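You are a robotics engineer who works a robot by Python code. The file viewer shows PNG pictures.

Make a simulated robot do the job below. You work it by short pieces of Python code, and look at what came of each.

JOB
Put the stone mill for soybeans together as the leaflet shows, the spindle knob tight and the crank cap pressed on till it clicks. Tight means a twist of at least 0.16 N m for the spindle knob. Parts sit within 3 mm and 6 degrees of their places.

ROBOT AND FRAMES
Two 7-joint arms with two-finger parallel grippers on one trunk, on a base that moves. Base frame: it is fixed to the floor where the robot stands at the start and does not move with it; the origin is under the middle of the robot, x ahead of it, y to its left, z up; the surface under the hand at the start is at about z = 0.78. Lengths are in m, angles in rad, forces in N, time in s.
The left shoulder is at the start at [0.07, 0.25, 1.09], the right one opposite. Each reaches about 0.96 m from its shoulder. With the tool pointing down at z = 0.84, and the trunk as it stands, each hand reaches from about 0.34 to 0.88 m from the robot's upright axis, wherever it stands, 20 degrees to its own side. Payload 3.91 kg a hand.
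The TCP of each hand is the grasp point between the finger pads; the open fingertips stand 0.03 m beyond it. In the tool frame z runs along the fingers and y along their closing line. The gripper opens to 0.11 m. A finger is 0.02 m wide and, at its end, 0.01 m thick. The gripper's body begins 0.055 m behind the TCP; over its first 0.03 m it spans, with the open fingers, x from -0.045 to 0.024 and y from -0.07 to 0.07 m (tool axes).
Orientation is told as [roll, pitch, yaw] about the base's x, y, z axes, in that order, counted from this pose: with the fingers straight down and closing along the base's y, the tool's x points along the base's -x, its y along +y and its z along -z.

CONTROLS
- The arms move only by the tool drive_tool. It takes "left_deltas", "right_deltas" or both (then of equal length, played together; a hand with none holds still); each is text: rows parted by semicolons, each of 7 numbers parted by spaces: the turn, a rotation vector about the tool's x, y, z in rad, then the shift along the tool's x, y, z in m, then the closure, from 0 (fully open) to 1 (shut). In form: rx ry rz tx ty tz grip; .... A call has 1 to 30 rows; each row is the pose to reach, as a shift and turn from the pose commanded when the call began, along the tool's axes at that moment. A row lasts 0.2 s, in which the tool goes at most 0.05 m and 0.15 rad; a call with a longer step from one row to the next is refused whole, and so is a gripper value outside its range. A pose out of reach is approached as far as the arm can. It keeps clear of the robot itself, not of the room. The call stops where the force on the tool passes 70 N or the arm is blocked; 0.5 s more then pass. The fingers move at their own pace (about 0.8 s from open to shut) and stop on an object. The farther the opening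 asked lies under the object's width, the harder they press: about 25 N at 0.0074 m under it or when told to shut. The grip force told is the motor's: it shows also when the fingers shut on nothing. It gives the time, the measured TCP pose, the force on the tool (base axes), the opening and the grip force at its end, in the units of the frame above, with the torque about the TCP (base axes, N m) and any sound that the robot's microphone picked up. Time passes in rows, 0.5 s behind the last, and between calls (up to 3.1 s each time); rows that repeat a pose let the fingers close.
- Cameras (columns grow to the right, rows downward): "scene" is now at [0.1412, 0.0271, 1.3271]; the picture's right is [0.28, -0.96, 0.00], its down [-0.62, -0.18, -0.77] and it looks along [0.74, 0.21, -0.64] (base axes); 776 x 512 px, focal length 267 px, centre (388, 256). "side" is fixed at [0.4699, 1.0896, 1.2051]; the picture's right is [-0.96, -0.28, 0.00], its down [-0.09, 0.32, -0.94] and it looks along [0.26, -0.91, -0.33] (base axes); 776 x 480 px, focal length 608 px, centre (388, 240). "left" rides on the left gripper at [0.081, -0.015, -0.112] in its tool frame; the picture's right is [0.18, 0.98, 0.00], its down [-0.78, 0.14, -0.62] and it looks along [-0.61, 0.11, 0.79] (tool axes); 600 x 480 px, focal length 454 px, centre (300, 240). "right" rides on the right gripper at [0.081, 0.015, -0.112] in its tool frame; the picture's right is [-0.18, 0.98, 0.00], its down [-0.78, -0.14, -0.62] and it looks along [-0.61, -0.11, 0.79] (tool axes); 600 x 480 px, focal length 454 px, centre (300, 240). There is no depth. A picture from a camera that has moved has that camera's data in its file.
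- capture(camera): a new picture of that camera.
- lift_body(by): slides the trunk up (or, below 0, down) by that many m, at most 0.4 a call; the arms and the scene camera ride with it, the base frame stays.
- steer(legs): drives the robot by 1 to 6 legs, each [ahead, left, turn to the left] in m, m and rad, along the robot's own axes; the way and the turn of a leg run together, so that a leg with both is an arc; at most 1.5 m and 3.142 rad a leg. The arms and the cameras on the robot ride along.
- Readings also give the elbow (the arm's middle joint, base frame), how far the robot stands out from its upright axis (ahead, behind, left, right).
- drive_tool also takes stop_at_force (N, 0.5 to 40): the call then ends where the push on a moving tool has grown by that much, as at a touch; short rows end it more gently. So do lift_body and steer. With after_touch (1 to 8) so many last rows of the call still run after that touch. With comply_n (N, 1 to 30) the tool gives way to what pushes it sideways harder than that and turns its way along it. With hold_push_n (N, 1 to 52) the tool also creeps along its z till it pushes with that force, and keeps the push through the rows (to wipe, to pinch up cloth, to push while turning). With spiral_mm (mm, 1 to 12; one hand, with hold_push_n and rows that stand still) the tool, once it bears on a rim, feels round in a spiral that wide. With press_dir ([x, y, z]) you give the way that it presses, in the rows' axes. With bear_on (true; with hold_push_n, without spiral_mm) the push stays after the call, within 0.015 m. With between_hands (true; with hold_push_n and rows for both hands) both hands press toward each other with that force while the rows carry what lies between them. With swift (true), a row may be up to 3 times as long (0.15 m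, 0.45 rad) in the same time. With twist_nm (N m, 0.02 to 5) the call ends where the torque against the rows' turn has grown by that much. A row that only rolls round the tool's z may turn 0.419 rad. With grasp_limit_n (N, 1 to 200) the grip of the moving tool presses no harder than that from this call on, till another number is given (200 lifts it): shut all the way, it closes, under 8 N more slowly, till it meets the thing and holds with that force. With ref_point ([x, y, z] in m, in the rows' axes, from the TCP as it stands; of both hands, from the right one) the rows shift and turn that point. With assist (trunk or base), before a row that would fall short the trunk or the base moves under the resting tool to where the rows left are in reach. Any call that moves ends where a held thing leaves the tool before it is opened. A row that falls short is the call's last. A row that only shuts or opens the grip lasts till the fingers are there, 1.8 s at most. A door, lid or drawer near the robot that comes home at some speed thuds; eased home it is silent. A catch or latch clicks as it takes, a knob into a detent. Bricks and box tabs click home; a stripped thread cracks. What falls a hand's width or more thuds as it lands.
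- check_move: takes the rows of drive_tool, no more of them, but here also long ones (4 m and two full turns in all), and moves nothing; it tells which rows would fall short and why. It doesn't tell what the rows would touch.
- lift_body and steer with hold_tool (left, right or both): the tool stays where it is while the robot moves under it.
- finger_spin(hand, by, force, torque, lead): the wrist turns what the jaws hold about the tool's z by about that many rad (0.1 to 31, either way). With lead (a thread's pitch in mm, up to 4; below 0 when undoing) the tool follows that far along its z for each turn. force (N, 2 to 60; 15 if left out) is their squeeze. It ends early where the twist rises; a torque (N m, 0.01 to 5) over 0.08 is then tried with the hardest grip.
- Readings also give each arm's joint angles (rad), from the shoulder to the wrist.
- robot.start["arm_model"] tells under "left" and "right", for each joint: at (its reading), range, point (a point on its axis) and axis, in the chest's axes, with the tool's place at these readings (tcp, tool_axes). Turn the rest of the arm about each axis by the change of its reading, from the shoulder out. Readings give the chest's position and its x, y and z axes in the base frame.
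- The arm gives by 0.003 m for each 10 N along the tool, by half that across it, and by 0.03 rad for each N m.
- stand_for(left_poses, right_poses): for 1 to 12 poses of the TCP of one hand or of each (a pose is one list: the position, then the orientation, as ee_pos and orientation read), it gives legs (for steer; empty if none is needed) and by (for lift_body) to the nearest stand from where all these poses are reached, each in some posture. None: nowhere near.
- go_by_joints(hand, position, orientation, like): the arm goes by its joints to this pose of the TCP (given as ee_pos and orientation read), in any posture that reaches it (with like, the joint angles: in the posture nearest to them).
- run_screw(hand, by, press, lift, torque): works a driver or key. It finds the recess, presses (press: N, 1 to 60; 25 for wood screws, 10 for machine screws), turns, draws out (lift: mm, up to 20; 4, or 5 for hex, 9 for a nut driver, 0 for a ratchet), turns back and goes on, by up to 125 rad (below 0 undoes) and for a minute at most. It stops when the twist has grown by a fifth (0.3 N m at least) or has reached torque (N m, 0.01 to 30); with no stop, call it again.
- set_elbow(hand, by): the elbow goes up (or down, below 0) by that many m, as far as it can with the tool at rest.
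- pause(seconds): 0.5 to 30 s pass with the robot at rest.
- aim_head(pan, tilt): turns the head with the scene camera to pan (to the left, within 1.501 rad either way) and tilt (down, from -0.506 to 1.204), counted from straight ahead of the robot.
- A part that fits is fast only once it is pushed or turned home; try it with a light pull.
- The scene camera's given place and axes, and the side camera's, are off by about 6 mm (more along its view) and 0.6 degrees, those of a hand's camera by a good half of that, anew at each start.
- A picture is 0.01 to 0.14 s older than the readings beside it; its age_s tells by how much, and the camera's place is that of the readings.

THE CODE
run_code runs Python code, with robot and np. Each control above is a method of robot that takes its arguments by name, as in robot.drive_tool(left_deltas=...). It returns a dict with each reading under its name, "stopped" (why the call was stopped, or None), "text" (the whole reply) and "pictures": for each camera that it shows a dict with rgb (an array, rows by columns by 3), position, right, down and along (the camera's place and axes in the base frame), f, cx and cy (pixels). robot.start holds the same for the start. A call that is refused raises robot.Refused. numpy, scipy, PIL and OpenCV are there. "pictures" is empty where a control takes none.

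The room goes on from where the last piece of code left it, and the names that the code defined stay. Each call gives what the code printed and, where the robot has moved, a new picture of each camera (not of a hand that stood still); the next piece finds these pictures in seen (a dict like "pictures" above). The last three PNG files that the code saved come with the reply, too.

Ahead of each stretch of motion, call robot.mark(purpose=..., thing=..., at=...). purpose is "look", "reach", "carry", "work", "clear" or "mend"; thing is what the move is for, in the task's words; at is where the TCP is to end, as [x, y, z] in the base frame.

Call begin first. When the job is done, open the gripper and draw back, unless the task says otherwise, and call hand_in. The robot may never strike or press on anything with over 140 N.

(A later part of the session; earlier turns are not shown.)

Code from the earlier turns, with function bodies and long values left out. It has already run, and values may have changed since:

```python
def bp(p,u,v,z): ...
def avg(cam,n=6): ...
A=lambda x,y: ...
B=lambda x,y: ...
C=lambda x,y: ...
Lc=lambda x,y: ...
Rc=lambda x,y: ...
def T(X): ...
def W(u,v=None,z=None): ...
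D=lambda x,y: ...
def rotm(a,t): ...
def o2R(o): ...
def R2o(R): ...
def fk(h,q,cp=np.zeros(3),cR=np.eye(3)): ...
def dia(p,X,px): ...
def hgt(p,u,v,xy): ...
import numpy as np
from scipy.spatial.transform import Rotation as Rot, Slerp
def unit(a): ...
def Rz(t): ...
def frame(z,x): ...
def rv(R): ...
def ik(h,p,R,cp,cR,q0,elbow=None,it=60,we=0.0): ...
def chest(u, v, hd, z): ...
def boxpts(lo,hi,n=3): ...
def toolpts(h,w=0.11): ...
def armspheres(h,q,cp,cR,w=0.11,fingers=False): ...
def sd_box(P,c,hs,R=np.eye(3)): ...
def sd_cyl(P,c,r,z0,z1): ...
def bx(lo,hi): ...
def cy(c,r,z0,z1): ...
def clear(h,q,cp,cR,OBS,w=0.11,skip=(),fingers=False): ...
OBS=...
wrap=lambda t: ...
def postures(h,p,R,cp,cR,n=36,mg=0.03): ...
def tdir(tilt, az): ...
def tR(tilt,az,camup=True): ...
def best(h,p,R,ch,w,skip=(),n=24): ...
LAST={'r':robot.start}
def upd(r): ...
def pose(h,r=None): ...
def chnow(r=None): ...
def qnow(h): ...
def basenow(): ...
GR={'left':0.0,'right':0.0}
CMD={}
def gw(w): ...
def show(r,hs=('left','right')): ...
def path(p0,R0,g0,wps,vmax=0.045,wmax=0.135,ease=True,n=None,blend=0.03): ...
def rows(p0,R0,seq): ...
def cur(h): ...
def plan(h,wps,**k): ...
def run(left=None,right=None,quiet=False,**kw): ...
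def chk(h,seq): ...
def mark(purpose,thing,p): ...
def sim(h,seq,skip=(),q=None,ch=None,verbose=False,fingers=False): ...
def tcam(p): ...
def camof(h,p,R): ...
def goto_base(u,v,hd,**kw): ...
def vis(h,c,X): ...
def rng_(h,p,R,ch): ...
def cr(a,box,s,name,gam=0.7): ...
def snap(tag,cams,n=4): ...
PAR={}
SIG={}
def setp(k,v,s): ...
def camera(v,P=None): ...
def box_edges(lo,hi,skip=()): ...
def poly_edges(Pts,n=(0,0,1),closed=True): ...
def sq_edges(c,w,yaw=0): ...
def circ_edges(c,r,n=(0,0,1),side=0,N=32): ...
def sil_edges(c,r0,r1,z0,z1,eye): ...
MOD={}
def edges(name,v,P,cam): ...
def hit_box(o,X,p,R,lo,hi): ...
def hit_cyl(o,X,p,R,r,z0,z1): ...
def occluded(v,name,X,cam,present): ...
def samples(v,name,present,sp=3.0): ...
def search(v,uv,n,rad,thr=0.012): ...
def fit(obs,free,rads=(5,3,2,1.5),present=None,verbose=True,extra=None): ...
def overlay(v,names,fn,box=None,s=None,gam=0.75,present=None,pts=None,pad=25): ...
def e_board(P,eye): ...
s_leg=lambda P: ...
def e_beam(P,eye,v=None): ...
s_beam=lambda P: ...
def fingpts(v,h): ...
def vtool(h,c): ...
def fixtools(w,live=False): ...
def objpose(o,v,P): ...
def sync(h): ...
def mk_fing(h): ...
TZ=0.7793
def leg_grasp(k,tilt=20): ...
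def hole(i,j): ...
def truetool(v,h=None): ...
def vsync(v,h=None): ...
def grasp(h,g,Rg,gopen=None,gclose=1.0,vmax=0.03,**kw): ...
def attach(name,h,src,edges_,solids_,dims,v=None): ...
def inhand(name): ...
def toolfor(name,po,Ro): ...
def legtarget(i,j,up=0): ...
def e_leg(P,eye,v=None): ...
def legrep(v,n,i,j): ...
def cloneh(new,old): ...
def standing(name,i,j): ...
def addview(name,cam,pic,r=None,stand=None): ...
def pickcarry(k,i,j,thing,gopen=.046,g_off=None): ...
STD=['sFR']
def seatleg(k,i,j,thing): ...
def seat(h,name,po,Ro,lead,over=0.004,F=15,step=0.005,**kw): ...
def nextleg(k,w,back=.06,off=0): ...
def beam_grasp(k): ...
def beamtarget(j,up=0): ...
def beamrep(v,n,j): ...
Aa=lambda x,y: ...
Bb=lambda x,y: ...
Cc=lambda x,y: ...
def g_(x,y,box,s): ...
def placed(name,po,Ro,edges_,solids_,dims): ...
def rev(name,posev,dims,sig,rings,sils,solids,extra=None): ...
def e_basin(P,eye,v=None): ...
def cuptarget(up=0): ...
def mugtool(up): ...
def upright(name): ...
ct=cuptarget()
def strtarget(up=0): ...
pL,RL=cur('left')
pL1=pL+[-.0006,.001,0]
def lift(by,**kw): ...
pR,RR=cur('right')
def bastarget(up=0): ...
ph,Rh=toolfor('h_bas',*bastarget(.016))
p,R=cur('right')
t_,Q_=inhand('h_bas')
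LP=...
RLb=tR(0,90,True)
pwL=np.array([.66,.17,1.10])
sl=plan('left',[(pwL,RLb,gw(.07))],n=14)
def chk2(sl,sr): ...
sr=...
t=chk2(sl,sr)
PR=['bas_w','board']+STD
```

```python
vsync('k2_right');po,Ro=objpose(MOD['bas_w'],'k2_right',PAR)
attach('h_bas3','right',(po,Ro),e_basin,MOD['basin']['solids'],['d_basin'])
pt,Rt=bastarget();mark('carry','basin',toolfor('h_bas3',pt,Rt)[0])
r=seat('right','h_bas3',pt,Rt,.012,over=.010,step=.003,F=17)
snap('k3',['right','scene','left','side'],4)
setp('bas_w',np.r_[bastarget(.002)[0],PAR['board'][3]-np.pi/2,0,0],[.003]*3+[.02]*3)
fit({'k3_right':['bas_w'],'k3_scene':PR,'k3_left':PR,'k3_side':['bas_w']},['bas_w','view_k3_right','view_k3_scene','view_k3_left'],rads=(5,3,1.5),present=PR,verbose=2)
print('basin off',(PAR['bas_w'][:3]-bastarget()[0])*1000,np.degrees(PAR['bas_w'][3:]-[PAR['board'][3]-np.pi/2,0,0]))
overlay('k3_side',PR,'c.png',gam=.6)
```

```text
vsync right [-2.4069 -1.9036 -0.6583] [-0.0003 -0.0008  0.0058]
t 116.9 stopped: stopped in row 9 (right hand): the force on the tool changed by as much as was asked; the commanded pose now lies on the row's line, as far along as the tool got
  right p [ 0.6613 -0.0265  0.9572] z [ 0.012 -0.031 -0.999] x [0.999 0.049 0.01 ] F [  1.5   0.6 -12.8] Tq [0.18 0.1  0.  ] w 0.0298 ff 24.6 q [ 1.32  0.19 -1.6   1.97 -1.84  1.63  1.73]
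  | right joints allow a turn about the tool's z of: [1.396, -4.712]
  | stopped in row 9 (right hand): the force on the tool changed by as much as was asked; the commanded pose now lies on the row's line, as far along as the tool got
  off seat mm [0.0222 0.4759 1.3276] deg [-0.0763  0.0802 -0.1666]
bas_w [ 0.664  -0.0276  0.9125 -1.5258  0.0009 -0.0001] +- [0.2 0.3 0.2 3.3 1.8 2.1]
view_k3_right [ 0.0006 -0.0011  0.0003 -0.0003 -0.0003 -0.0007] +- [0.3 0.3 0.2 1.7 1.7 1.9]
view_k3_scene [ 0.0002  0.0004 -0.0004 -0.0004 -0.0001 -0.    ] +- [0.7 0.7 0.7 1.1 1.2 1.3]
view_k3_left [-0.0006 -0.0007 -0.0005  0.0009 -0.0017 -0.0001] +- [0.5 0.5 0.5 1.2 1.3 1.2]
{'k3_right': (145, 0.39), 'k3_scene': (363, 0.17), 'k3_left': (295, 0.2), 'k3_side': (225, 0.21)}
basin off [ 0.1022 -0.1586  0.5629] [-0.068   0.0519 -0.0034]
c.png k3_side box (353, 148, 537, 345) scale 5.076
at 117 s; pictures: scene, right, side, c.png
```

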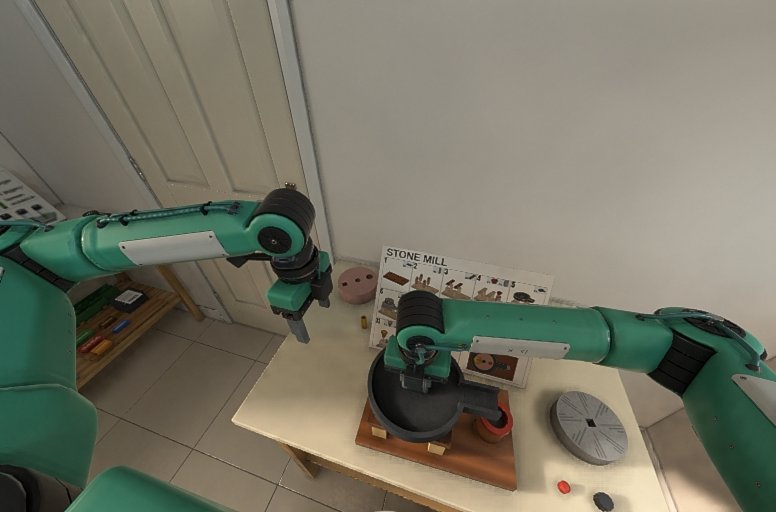

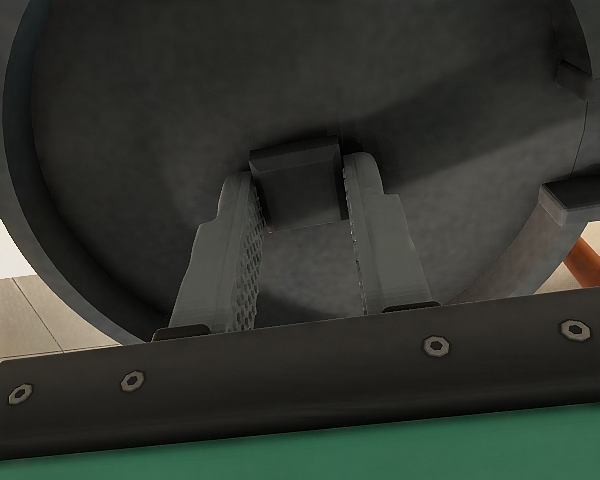

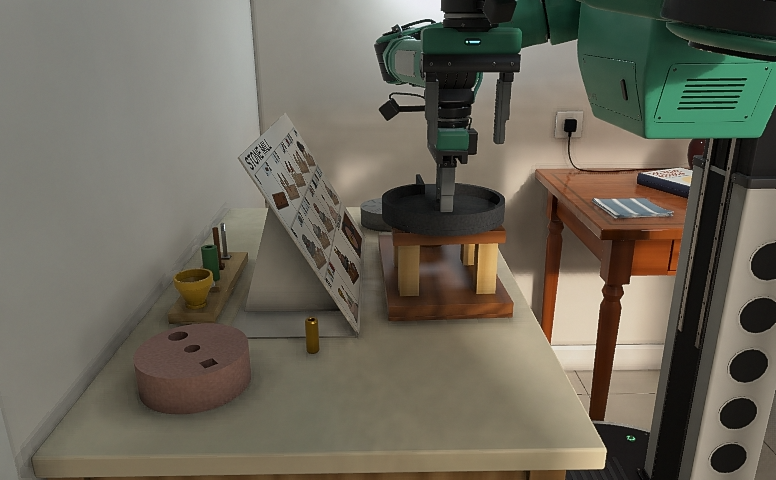

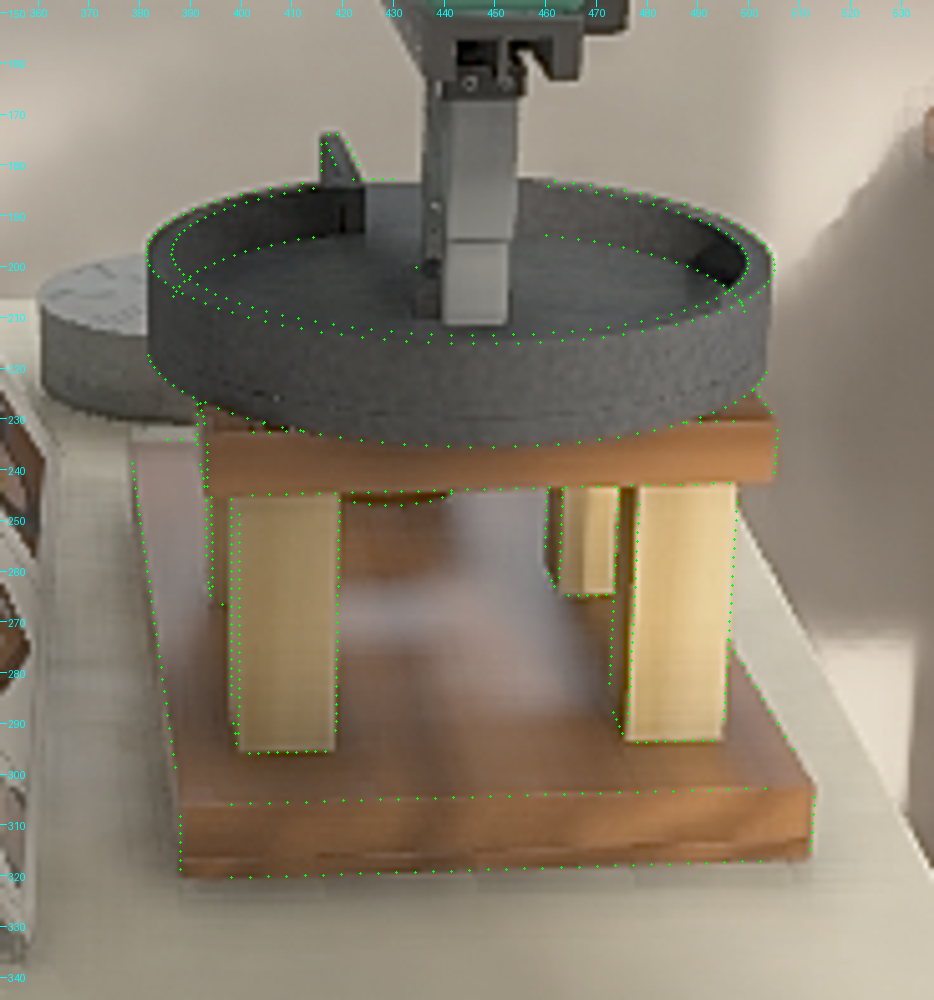

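```python
bp_,bR_=bastarget();OBS['basin']=lambda P:np.minimum(sd_cyl(P,bp_[:2],.098,.912,.944),sd_box(P,bp_+bR_@[.13,0,.016],[.032,.026,.016],bR_))
def sidegrip(c,ztop,alpha,gap=0.0,w=.07,tilt=8,depth=.015,r=.068):
    e=np.array([np.cos(np.radians(alpha)),np.sin(np.radians(alpha)),0]);R=tR(tilt,alpha+180,False)
    tip=np.r_[c[:2],ztop-depth]+e*(np.sqrt(r*r-w*w/4)+gap)
    return tip-R@[-.01,0,.03],R
AL=100
bc=PAR['bed'][:3].copy()
gl,Rl=sidegrip(bc,TZ+.04,AL,.006);gr,Rr=sidegrip(bc,TZ+.04,AL+180,.006)
vsync('k3_right');vsync('k3_left');p,R=cur('right');p=p+[0,0,.004];CMD['right']=(p,R)
sr=[(p,R,gw(.045))]+path(p,R,gw(.045),[(p+[0,-.01,.06],R),(np.array([.71,-.30,1.02]),Rot.from_rotvec(rv(Rr@R.T)*.55).as_matrix()@R,gw(.07)),(gr+[0,-.005,.09],Rr),(gr+[0,0,.045],Rr)])
sl=[cur('left')+(GR['left'],)]*4+plan('left',[(np.array([.69,-.12,1.06]),Rl),(gl+[0,.0,.13],Rl),(gl+[0,0,.045],Rl)],n=len(sr)-3)
ql=sim('left',sl,fingers=True);qr=sim('right',sr,fingers=True,skip=('basin',));t=chk2(sl,sr)
print([round(float(np.linalg.norm(a[0]-b[0])),2) for a,b in zip(sl,sr+[sr[-1]])])
sim('left',[(gl,Rl,gw(.07))],q=ql,fingers=True);sim('right',[(gr,Rr,gw(.07))],q=qr,fingers=True)
for h,al,q in(('left',AL-12.4,ql),('right',AL+180-12.4,qr)):
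    a,b=sidegrip(bc,TZ+.04+.19,al+12.4);c,d=sidegrip(bp_,.966,al)
    s_=path(*sidegrip(bc,TZ+.04,al+12.4),gw(.07),[(a,b),(c+[0,0,.03],d),(c,d)]);sim(h,s_,q=q,fingers=True,skip=('bed',))
```

```text
vsync right [ 0.6228 -0.6915 -0.8689] [0.0014 0.0004 0.0015]
vsync left [-1.2163  2.8338 -0.8638] [-0.0025 -0.0035  0.0001]
sim left rows 18 worst (0.0297, 'bed', 'fing', 17) ikerr 0.0000 q [ 1.24 -0.23 -1.69  1.27  1.25 -1.3   0.14]
sim right rows 17 worst (0.0104, 'frame', 'fing', 0) ikerr 0.0000 q [ 1.07  1.24 -1.44  1.83 -1.69  1.22  1.97]
check2: every row is in reach
[0.24, 0.24, 0.23, 0.25, 0.27, 0.28, 0.27, 0.25, 0.24, 0.23, 0.22, 0.22, 0.21, 0.2, 0.18, 0.16, 0.16, 0.16]
sim left rows 1 worst (0.0051, 'bed', 'fing', 0) ikerr 0.0000 q [ 1.18 -0.25 -1.73  1.2   1.22 -1.24  0.11]
sim right rows 1 worst (0.0053, 'bed', 'fing', 0) ikerr 0.0000 q [ 1.01  1.2  -1.47  1.77 -1.73  1.14  1.96]
sim left rows 16 worst (0.0042, 'basin', 'fing', 15) ikerr 0.0000 q [ 1.33  0.78 -1.56  2.27  1.36 -1.42 -0.13]
sim right rows 16 worst (-0.001, 'basin', 'fing', 15) ikerr 0.0172 q [ 0.72  0.31 -0.96  2.16 -2.17  2.01  3.  ]
at 117 s; pictures: scene, side
```

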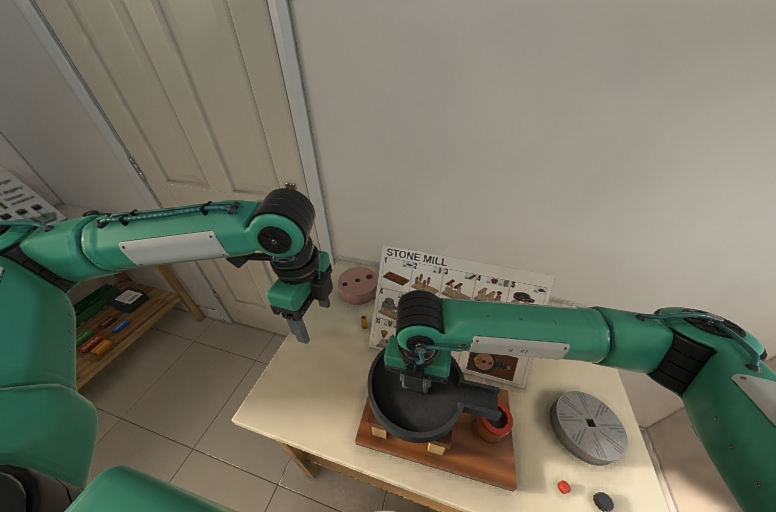

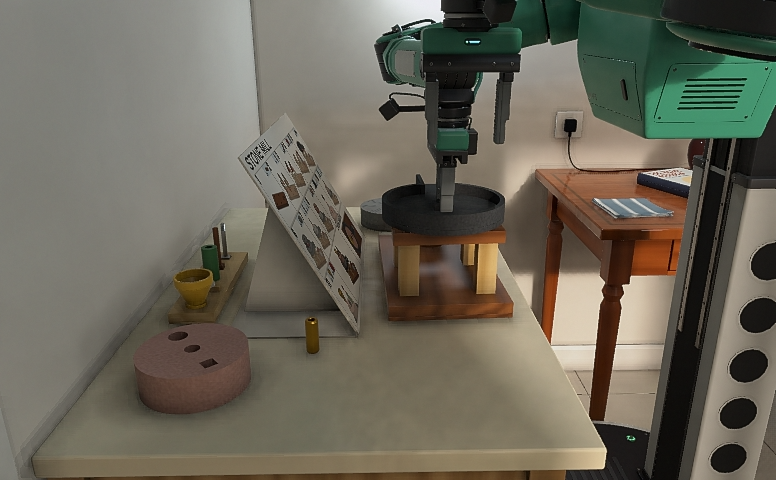

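```python
def sidegrip(c,ztop,alpha,gap=0.0,w=.07,tilt=9,depth=.015,r=.068,out=True):
    e=np.array([np.cos(np.radians(alpha)),np.sin(np.radians(alpha)),0]);R=tR(tilt,alpha+180,not out)
    tip=np.r_[c[:2],ztop-depth]+e*(np.sqrt(r*r-w*w/4)+gap)
    return tip-R@[-.01 if out else .01,0,.03],R
AL=98
gl,Rl=sidegrip(bc,TZ+.04,AL,.006);gr,Rr=sidegrip(bc,TZ+.04,AL+180,.006,out=False)
p,R=cur('right')
sr=[(p,R,gw(.045))]+path(p,R,gw(.045),[(p+[0,-.01,.06],R),(np.array([.71,-.33,1.02]),Rot.from_rotvec(rv(Rr@R.T)*.5).as_matrix()@R,gw(.07)),(gr+[0,-.01,.10],Rr),(gr+[0,0,.045],Rr)])
sl=[cur('left')+(GR['left'],)]*4+plan('left',[(np.array([.69,-.10,1.06]),Rl),(gl+[0,.01,.13],Rl),(gl+[0,0,.045],Rl)],n=len(sr)-2)
ql=sim('left',sl,fingers=True);qr=sim('right',sr,fingers=True,skip=('basin',));t=chk2(sl,sr)
SS={}
for h,al,q,o in(('left',AL-12.4,ql,True),('right',AL+180-12.4,qr,False)):
    a0,b0=sidegrip(bc,TZ+.04,al+12.4,-.004,out=o);a,b=sidegrip(bc,TZ+.04+.19,al+12.4,-.004,out=o);c,d=sidegrip(bp_,.966,al,-.004,out=o)
    s_=path(a0,b0,gw(.07),[(a,b),(c+[0,0,.03],d),(c,d)],n=12);sim(h,s_,q=q,fingers=True,skip=('bed',));SS[h]=[(a0,b0,gw(.07))]+s_
srr=sr+[sr[-1]]*(len(sl)-len(sr))
chk2(sl[1::2]+SS['left'],srr[1::2]+SS['right'])
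def armgap(ql,qr,wl=.07,wr=.07,ch=None):
    ch=ch or chnow();A,ra,na=armspheres('left',ql,*ch,wl,True);B,rb,nb=armspheres('right',qr,*ch,wr,True)
    D=np.linalg.norm(A[:,None]-B[None],axis=2)-ra[:,None]-rb[None];i,j=np.unravel_index(D.argmin(),D.shape);return round(float(D[i,j]),3),na[i],nb[j]
q1,q2=qnow('left'),qnow('right');out=[]
for a,b in zip(sl+SS['left'],srr+SS['right']):
    q1,_=ik('left',a[0],a[1],*chnow(),q1);q2,_=ik('right',b[0],b[1],*chnow(),q2);out.append(armgap(q1,q2))
print(out)
```

```text
sim left rows 21 worst (0.0286, 'basin', 'cam', 20) ikerr 0.0002 q [ 1.23 -0.22 -1.68  1.27  1.25 -1.29  0.1 ]
sim right rows 19 worst (0.0104, 'frame', 'fing', 0) ikerr 0.0000 q [ 1.19  1.26 -1.59  1.84 -1.64  1.16 -1.15]
check2: every row is in reach
sim left rows 12 worst (0.0039, 'basin', 'fing', 11) ikerr 0.0000 q [ 1.32  0.78 -1.54  2.26  1.36 -1.41 -0.17]
sim right rows 12 worst (0.0039, 'basin', 'fing', 11) ikerr 0.0000 q [ 1.34  0.47 -1.58  2.18 -1.84  1.44  0.21]
check2: every row is in reach
[(0.101, 'body', 'wrist'), (0.104, 'body', 'wrist'), (0.111, 'body', 'wrist'), (0.133, 'body', 'body'), (0.162, 'body', 'body'), (0.177, 'body', 'body'), (0.182, 'body', 'body'), (0.188, 'body', 'body'), (0.195, 'body', 'body'), (0.189, 'body', 'cam'), (0.175, 'body', 'cam'), (0.157, 'body', 'cam'), (0.141, 'body', 'cam'), (0.126, 'body', 'cam'), (0.115, 'body', 'cam'), (0.102, 'body', 'cam'), (0.081, 'body', 'cam'), (0.052, 'body', 'cam'), (0.036, 'body', 'cam'), (0.037, 'body', 'cam'), (0.038, 'body', 'cam'), (0.018, 'body', 'cam'), (0.018, 'body', 'cam'), (0.018, 'body', 'cam'), (0.018, 'body', 'cam'), (0.017, 'body', 'cam'), (0.016, 'body', 'cam'), (0.016, 'body', 'cam'), (0.016, 'body', 'cam'), (0.017, 'body', 'cam'), (0.017, 'body', 'cam'), (0.018, 'body', 'cam'),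 (0.018, 'body', 'cam'), (0.018, 'body', 'cam')]
at 117 s; pictures: scene, side
```

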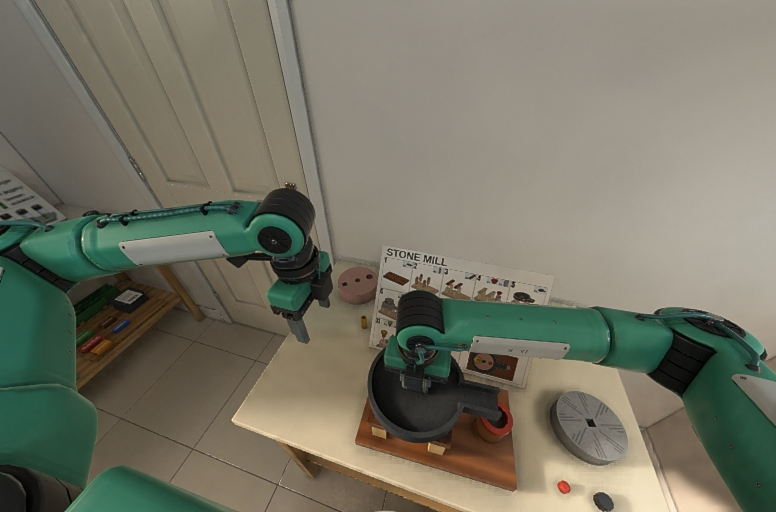

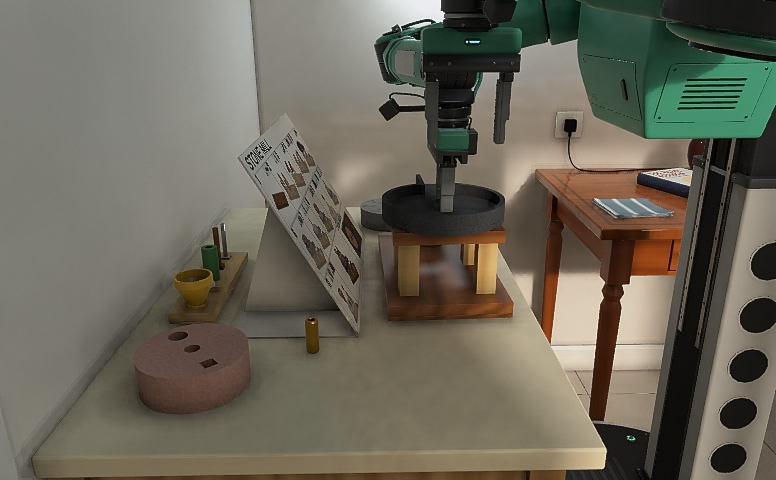

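```python
KL=dict(tilt=9,depth=.0145);KR=dict(tilt=13,depth=.0145,out=False)
gl,Rl=sidegrip(bc,TZ+.04,AL,.005,**KL);gr,Rr=sidegrip(bc,TZ+.04,AL+180,.005,**KR)
p,R=cur('right')
sr=[(p,R,gw(.045))]+path(p,R,gw(.045),[(p+[0,-.01,.06],R),(np.array([.71,-.33,1.02]),Rot.from_rotvec(rv(Rr@R.T)*.5).as_matrix()@R,gw(.07)),(gr+[0,-.01,.10],Rr),(gr+[0,0,.04],Rr)])
sl=[cur('left')+(GR['left'],)]*4+plan('left',[(np.array([.69,-.10,1.06]),Rl),(gl+[0,.01,.13],Rl),(gl+[0,0,.04],Rl)],n=len(sr)-2)
ql=sim('left',sl,fingers=True);qr=sim('right',sr,fingers=True,skip=('basin',));t=chk2(sl,sr);assert 'short' not in t
mark('reach','bed stone',gr+[0,0,.04])
r=run(left=sl,right=sr)
snap('l1',['right','scene','left'],4)
setp('bas_w',np.r_[bastarget(0)[0],PAR['board'][3]-np.pi/2,0,0],[.002]*3+[.02]*3)
fit({'l1_right':['bed'],'l1_left':['bed']},['view_l1_right','view_l1_left','bed'],rads=(6,3,1.5),verbose=2);vsync('l1_left');vsync('l1_right')
overlay('l1_left',['bed'],'a.png',box=(0,0,600,350));overlay('l1_right',['bed'],'b.png',box=(0,0,600,350))
```

```text
sim left rows 21 worst (0.0252, 'bed', 'fing', 20) ikerr 0.0002 q [ 1.23 -0.23 -1.68  1.26  1.24 -1.29  0.1 ]
sim right rows 19 worst (0.0104, 'frame', 'fing', 0) ikerr 0.0000 q [ 1.16  1.26 -1.58  1.8  -1.57  1.13 -1.22]
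check2: every row is in reach
t 122.6 stopped: None
  left p [ 0.7319 -0.3339  0.8737] z [ 0.026 -0.152 -0.988] x [-0.138  0.978 -0.154] F [ 0.4 -0.7 -0.1] Tq [0.02 0.04 0.  ] w 0.0702 ff 0.1 q [ 1.22 -0.22 -1.67  1.28  1.23 -1.3   0.1 ]
  right p [ 0.7529 -0.4883  0.8689] z [-0.027  0.225 -0.974] x [-0.136  0.964  0.227] F [-0.4  0.2  0.3] Tq [ 0.03 -0.02  0.01] w 0.07 ff 0.2 q [ 1.16  1.26 -1.58  1.81 -1.58  1.12 -1.21]
  | left joints allow a turn about the tool's z of: [3.142, -3.142]
  | right joints allow a turn about the tool's z of: [4.189, -1.745]
view_l1_right [ 0.     -0.0001  0.0005 -0.0001  0.0001  0.    ] +- [0.7 0.7 0.7 1.9 1.9 2. ]
view_l1_left [ 0.      0.0001 -0.0002 -0.0003 -0.     -0.0001] +- [0.7 0.6 0.6 1.7 1.9 1.9]
bed [ 0.7417 -0.4106  0.7794  0.2717] +- [ 0.7  0.7  0.4 25.5]
{'l1_right': (18, 0.17), 'l1_left': (61, 0.12)}
vsync left [0.9934 0.4046 0.126 ] [ 0.0021 -0.005   0.0004]
vsync right [ 0.0473  1.1123 -2.3534] [ 0.0007 -0.0028  0.0009]
a.png l1_left box (0, 0, 600, 350) scale 2.167
b.png l1_right box (0, 0, 600, 350) scale 2.167
at 123 s; pictures: scene, right, left, side, a.png, b.png
```

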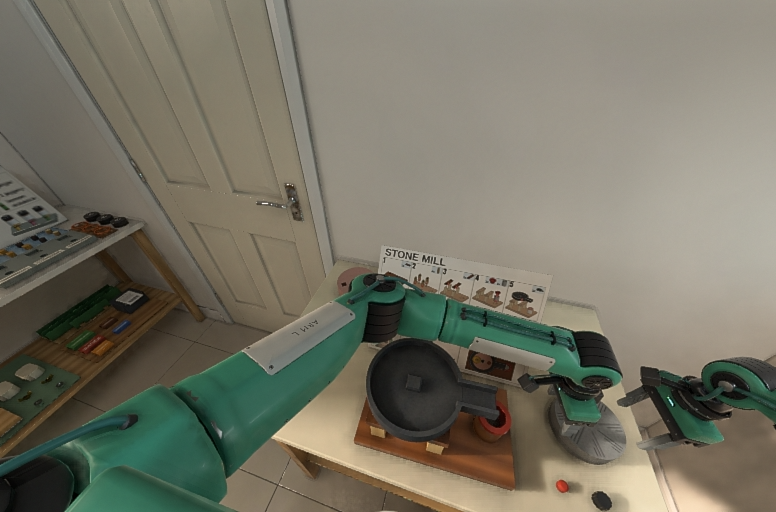

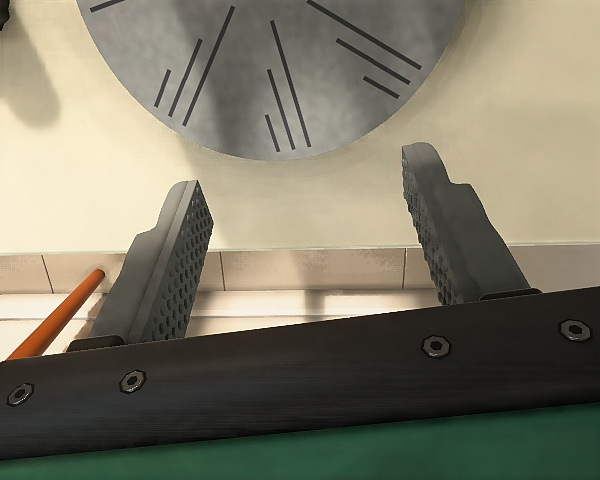

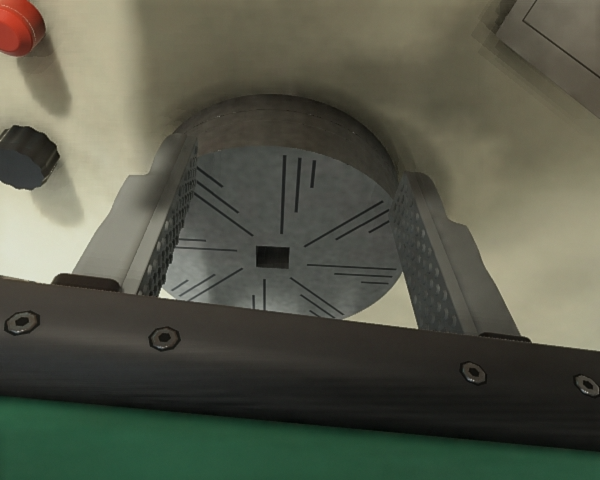

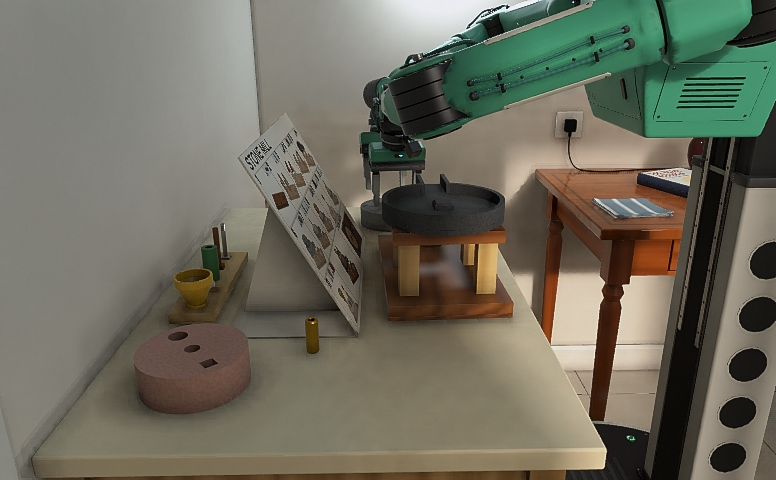

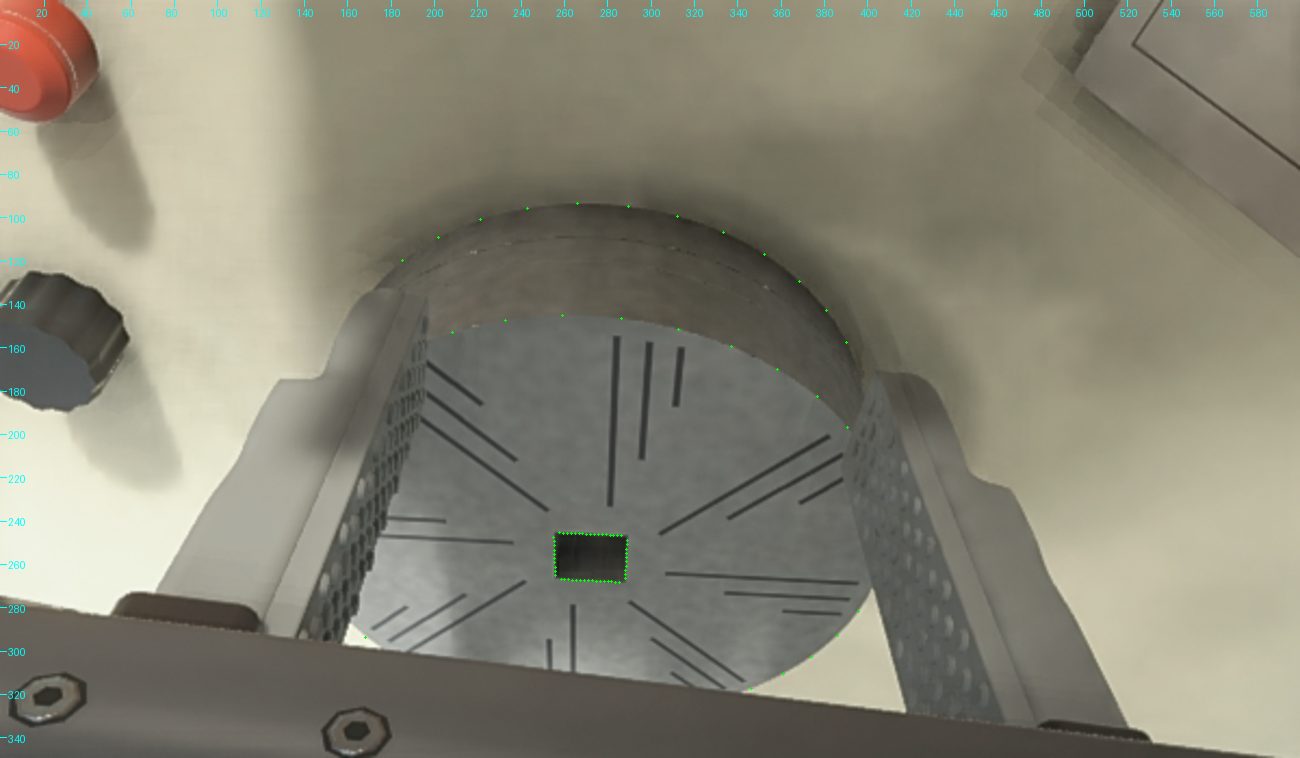

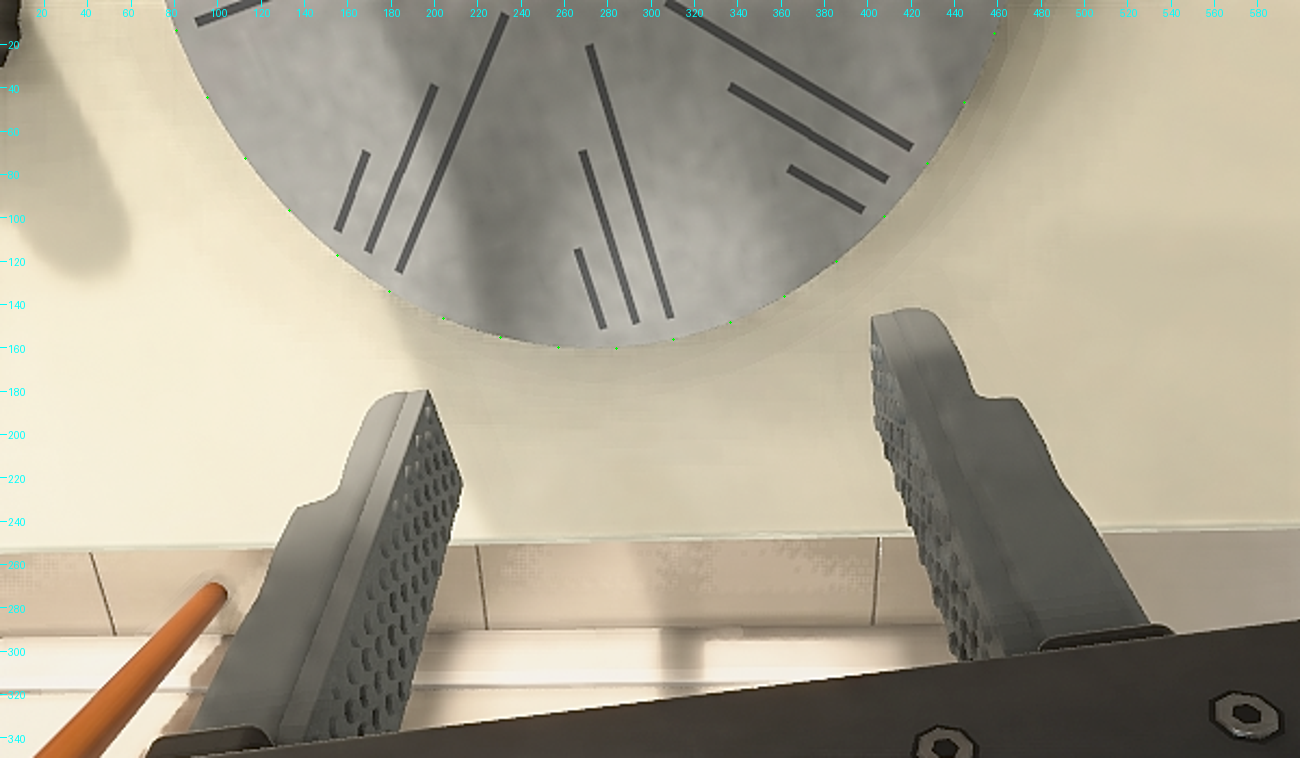

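```python
cl,cr_=camera('l1_left'),camera('l1_right')
for c,uv in ((cl,(284,155)),(cl,(281,233)),(cl,(382,201)),(cl,(304,246)),(cr_,(271.5,20)),(cr_,(309,146)),(cr_,(232,5)),(cr_,(184,125))):
    d=bp(c,*uv,TZ+.04)-PAR['bed'][:3];print(round(np.hypot(*d[:2]),4),round(np.degrees(np.arctan2(d[1],d[0])),2))
def grooves(d):
    E=[]
    for k in range(8):
        for s in(-1,1): E+=poly_edges([Rz(k*np.pi/4)@[.023,s*.0007,d[1]],Rz(k*np.pi/4)@[.061,s*.0007,d[1]]],closed=False)
    return E
def e_bed(P,eye,v=None):
    d=P['d_bed'];return circ_edges([0,0,d[1]],d[0],(0,0,1),1,N=90)+circ_edges([0,0,0],d[0],(0,0,-1),1,N=90)+sil_edges(np.zeros(3),d[0],d[0],0,d[1],eye)+sq_edges([0,0,d[1]],d[2])+grooves(d)
MOD['bed']['edges']=e_bed
fit({'l1_right':['bed'],'l1_left':['bed'],'g1_right':['bed'],'a1_right':['bed']},['view_l1_right','view_l1_left','bed'],rads=(2,1.2),verbose=2);vsync('l1_left');vsync('l1_right')
overlay('l1_left',['bed'],'a.png',box=(140,80,420,330))
bc=PAR['bed'][:3].copy()
gl,Rl=sidegrip(bc,TZ+.04,AL,.004,**KL);gr,Rr=sidegrip(bc,TZ+.04,AL+180,.004,**KR)
mark('reach','bed stone',gr)
r=run(left=plan('left',[(gl,Rl)],n=4),right=plan('right',[(gr,Rr)],n=4))
def refpt(c):
    p,R=cur('right');return [float(x) for x in R.T@(c-p)]
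still='; '.join(['0 0 0 0 0 0 %.4f'%gw(.07)]*6)
mark('work','bed stone',gr)
r=upd(robot.drive_tool(left_deltas=still,right_deltas=still,hold_push_n=30,between_hands=True,ref_point=refpt(bc+[0,0,.025])));show(r);print(r['text'])
print(sync('left'),sync('right'))
```

```text
0.0639 101.49
0.0185 92.53
0.0637 56.22
0.0183 46.99
0.0178 -87.64
0.0638 -78.63
0.0179 -135.38
0.0638 -123.85
view_l1_right [-0.0002  0.0001  0.0009 -0.0005  0.     -0.0001] +- [0.4 0.3 0.6 1.8 1.9 2. ]
view_l1_left [-0.0003  0.0002  0.0001 -0.0003 -0.0005 -0.0002] +- [0.4 0.4 0.4 1.6 1.7 1.9]
bed [ 0.7414 -0.4111  0.7791  0.2755] +- [0.1 0.1 0.2 9.6]
{'l1_right': (43, 0.15), 'l1_left': (94, 0.07), 'g1_right': (65, 0.12), 'a1_right': (139, 0.09)}
vsync left [-0.2948 -0.3807 -0.1742] [-0.0002  0.0004 -0.0003]
vsync right [-0.2648 -0.4579 -0.3054] [-0.0004  0.0002  0.0001]
a.png l1_left box (140, 80, 420, 330) scale 4.000
t 124.5 stopped: None
  left p [ 0.7318 -0.334   0.8337] z [ 0.017 -0.155 -0.988] x [-0.14   0.978 -0.155] F [ 0.1  0.7 -0.3] Tq [-0.   -0.01  0.05] w 0.0702 ff 0.1 q [ 1.18 -0.23 -1.71  1.21  1.21 -1.24  0.07]
  right p [ 0.7527 -0.4881  0.8311] z [-0.027  0.225 -0.974] x [-0.138  0.964  0.227] F [-0.2 -1.  -0.1] Tq [-0.02  0.01 -0.02] w 0.07 ff 0.0 q [ 1.11  1.23 -1.6   1.77 -1.6   1.05 -1.22]
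  | left joints allow a turn about the tool's z of: [2.967, -3.142]
  | right joints allow a turn about the tool's z of: [4.189, -1.745]
t 125.8 stopped: None
  left p [ 0.7329 -0.3404  0.8332] z [ 0.007 -0.118 -0.993] x [-0.131  0.984 -0.118] F [-7.8 33.1  5.9] Tq [ 0.81  0.31 -0.41] w 0.0722 ff 5.2 q [ 1.17 -0.27 -1.71  1.15  1.23 -1.27  0.04]
  right p [ 0.7514 -0.4819  0.8313] z [-0.02   0.193 -0.981] x [-0.128  0.973  0.194] F [  3.1 -26.3   0.6] Tq [-0.7  -0.26  0.02] w 0.0713 ff 2.8 q [ 1.11  1.22 -1.61  1.78 -1.65  1.06 -1.16]
  | left joints allow a turn about the tool's z of: [2.967, -3.142]
  | right joints allow a turn about the tool's z of: [4.189, -1.745]
time: 125.8
left_ee_pos: [0.8001, -0.1133, 0.8332]
left_orientation: [-0.009, -0.118, -1.144]
left_force: [-17.1, 29.4, 5.9]
left_mean force: [-11.67, 19.66, 4.4]
left_torque: [0.69, 0.53, -0.41]
left_grip_width: 0.0722
left_finger_force: 5.2
left_joint angles: [1.173, -0.271, -1.71, 1.148, 1.234, -1.272, 0.035]
left_elbow: [0.6337, 0.2408, 1.0951]
right_ee_pos: [0.8588, -0.2434, 0.8313]
right_orientation: [0.005, 0.195, -1.146]
right_force: [10.6, -24.3, 0.6]
right_mean force: [8.06, -15.88, 0.75]
right_torque: [-0.59, -0.45, 0.02]
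right_grip_width: 0.0713
right_finger_force: 2.8
right_joint angles: [1.112, 1.22, -1.606, 1.784, -1.649, 1.063, -1.159]
right_elbow: [0.6529, -0.5295, 1.1763]
left joints allow a turn about the tool's z of: [2.967, -3.142]
right joints allow a turn about the tool's z of: [4.189, -1.745]
trunk travel left (down, up): [-0.682, 0.258]
robot x, y, heading: [0.272, -0.0038, 0.295]
stands out: [0.555, 0.29, 0.321, 0.693]
chest position: [0.2741, -0.0043, 1.2456]
chest axes: [[0.9565, 0.2917, -0.0025], [-0.2917, 0.9565, 0.0015], [0.0028, -0.0007, 1.0]]
head pan, tilt: [0.283, 0.695]
[ 0.0014 -0.007   0.0001] [-0.0015  0.0051  0.0005]
at 126 s; pictures: scene, right, left, side, a.png
```

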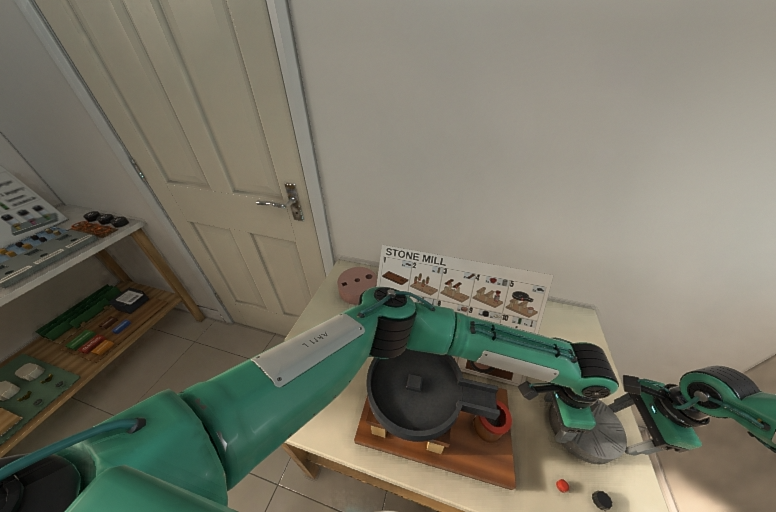

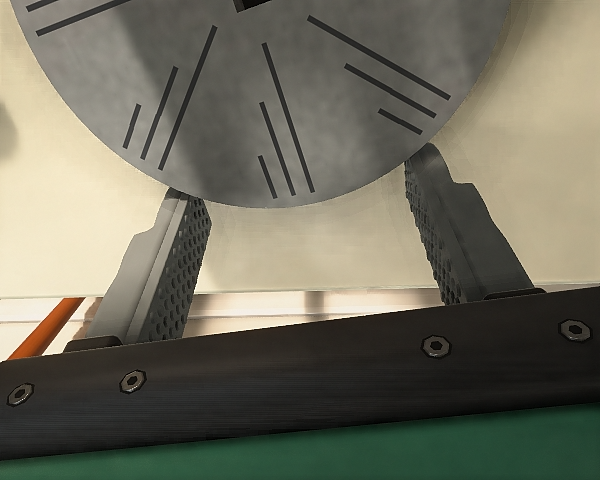

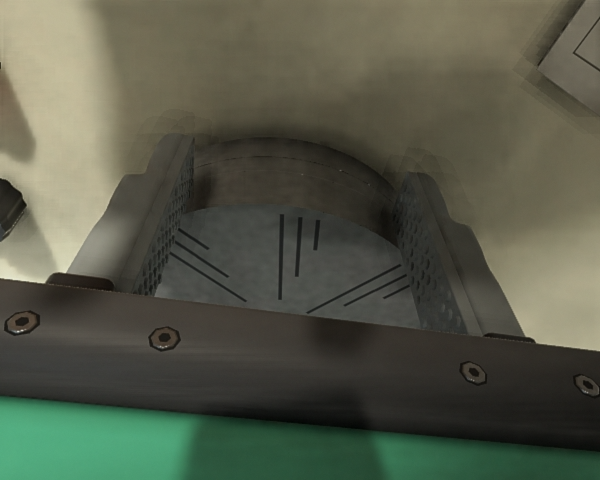

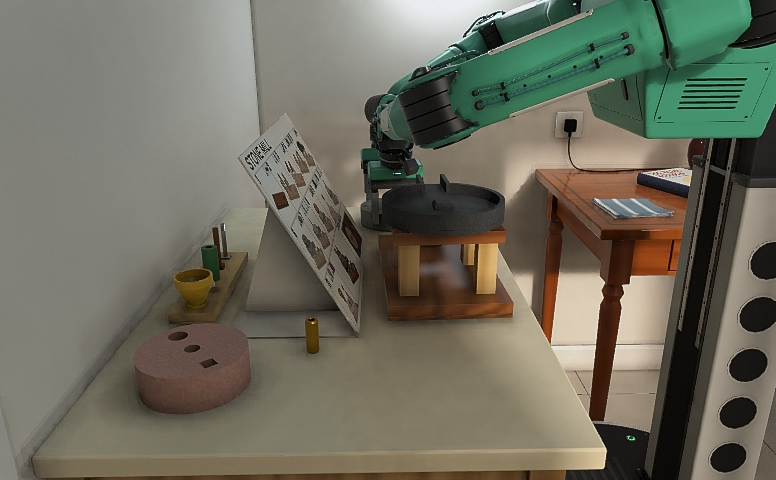

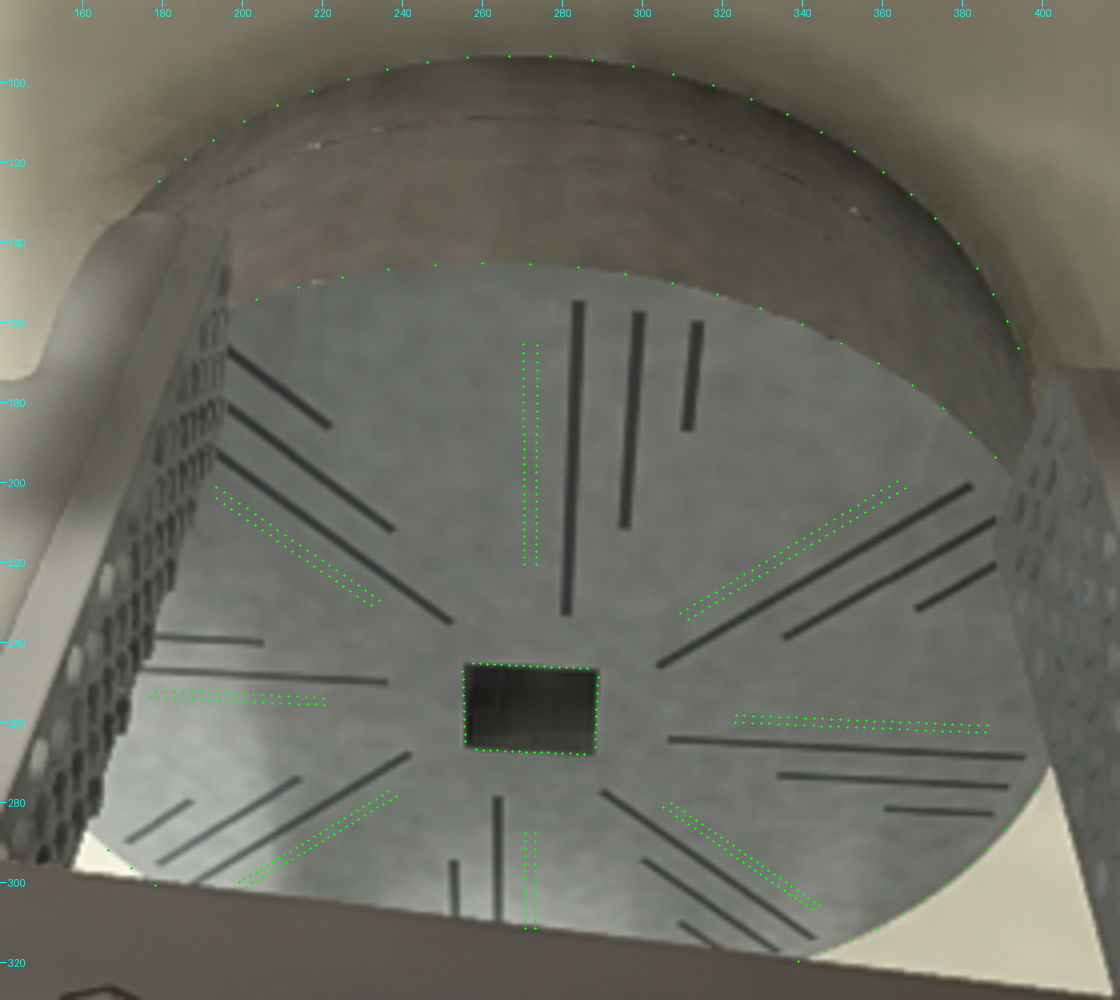

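```python
def grooves(d):
    E=[]
    for k in range(8):
        for s in(-1,1): E+=poly_edges([Rz(k*np.pi/4)@[.021,-.0041+s*.0007,d[1]],Rz(k*np.pi/4)@[.061,-.0041+s*.0007,d[1]]],closed=False)
    return E
PAR['bed'][3]=np.radians(15.1)
fit({'l1_right':['bed'],'l1_left':['bed'],'g1_right':['bed'],'a1_right':['bed']},['view_l1_right','view_l1_left','bed'],rads=(2,1.2),verbose=2)
snap('l2',['right','left'],3)
setp('bed2',np.r_[PAR['bed'],0,0],[.003]*2+[.0003,.03,.002,.002]);MOD['bed2']=dict(MOD['bed'],pose='bed2')
fit({'l2_right':['bed2'],'l2_left':['bed2']},['view_l2_right','view_l2_left','bed2'],rads=(4,2,1.2),verbose=2)
def run2(c0,seq,F=30,**kw):
    """seq: list of (centre, rotation since start)"""
    a={}
    for h in('left','right'):
        p,R=cur(h);a[h+'_deltas']='; '.join(' '.join('%.5f'%x for x in np.r_[R.T@rv(D),R.T@(c-c0),GR[h]]) for c,D,*_ in seq)
    r=upd(robot.drive_tool(**a,hold_push_n=F,between_hands=True,ref_point=refpt(c0),**kw));CMD.clear();sync('left');sync('right');show(r);return r
c0=PAR['bed2'][:3]+[0,0,.025]
mark('carry','bed stone',cur('right')[0]+[0,0,.05])
r=run2(c0,path(c0,np.eye(3),0,[(c0+[0,0,.05],np.eye(3))],n=5)+[(c0+[0,0,.05],np.eye(3))])
snap('l3',['right','left'],3)
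setp('bed3',PAR['bed2']+[0,0,.047,0,0,0],[.004]*3+[.03]*3);MOD['bed3']=dict(MOD['bed'],pose='bed3')
fit({'l3_right':['bed3'],'l3_left':['bed3']},['view_l3_right','view_l3_left','bed3'],rads=(5,2,1.2),verbose=2)
for v,n in(('l2','bed2'),('l3','bed3')):
    for h in('left','right'): p,R=truetool(v+'_'+h);print(v,h,R.T@(PAR[n][:3]-p))
```

```text
view_l1_right [-0.0003  0.0001  0.0016 -0.0006  0.0004 -0.001 ] +- [0.3 0.3 0.3 1.8 1.7 1.3]
view_l1_left [-0.0002  0.0002  0.0003 -0.     -0.0011 -0.0005] +- [0.3 0.3 0.3 1.3 1.4 1. ]
bed [ 0.7414 -0.411   0.7792  0.2612] +- [0.1 0.1 0.1 0.8]
{'l1_right': (223, 0.09), 'l1_left': (410, 0.09), 'g1_right': (189, 0.14), 'a1_right': (374, 0.09)}
view_l2_right [ 0.0003  0.0004  0.0003 -0.0002 -0.0005 -0.0003] +- [0.7 0.6 0.4 1.9 1.8 1.8]
view_l2_left [-0.0001 -0.     -0.001  -0.0003  0.0007  0.0009] +- [0.7 0.5 0.6 1.8 1.9 1.7]
bed2 [ 0.742  -0.4124  0.7792  0.2612 -0.0004  0.0005] +- [0.7 0.7 0.3 2.  1.8 1.6]
{'l2_right': (262, 0.12), 'l2_left': (152, 0.13)}
t 127.3 stopped: None
  left p [ 0.734  -0.3408  0.8768] z [ 0.005 -0.112 -0.994] x [-0.135  0.984 -0.112] F [-6.  29.  -8.1] Tq [ 0.95  0.13 -0.27] w 0.0723 ff 7.0 q [ 1.23 -0.26 -1.66  1.22  1.25 -1.34  0.08]
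  right p [ 0.7528 -0.4841  0.8801] z [-0.024  0.189 -0.982] x [-0.126  0.974  0.191] F [  6.3 -27.8  -6.8] Tq [-0.93 -0.11 -0.01] w 0.0722 ff 7.0 q [ 1.17  1.26 -1.56  1.86 -1.62  1.16 -1.13]
  | left joints allow a turn about the tool's z of: [2.967, -2.967]
  | right joints allow a turn about the tool's z of: [4.014, -1.745]
view_l3_right [ 0.0001  0.0001 -0.0001 -0.0001  0.0004 -0.0006] +- [0.7 0.7 0.7 1.9 1.9 1.8]
view_l3_left [-0.0001 -0.0002 -0.      0.0003 -0.0006  0.0005] +- [0.7 0.7 0.7 1.9 1.9 1.9]
bed3 [ 0.7431 -0.4132  0.8254  0.2659 -0.0129 -0.0252] +- [0.7 0.7 0.7 2.1 4.7 3.3]
{'l3_right': (158, 0.23), 'l3_left': (169, 0.2)}
l2 left [-0.0649  0.0013  0.0625]
l2 right [ 0.061  -0.0001  0.0662]
l3 left [-0.0643  0.0009  0.0587]
l3 right [ 0.0599 -0.0011  0.0675]
at 127 s; pictures: scene, right, left, side
```

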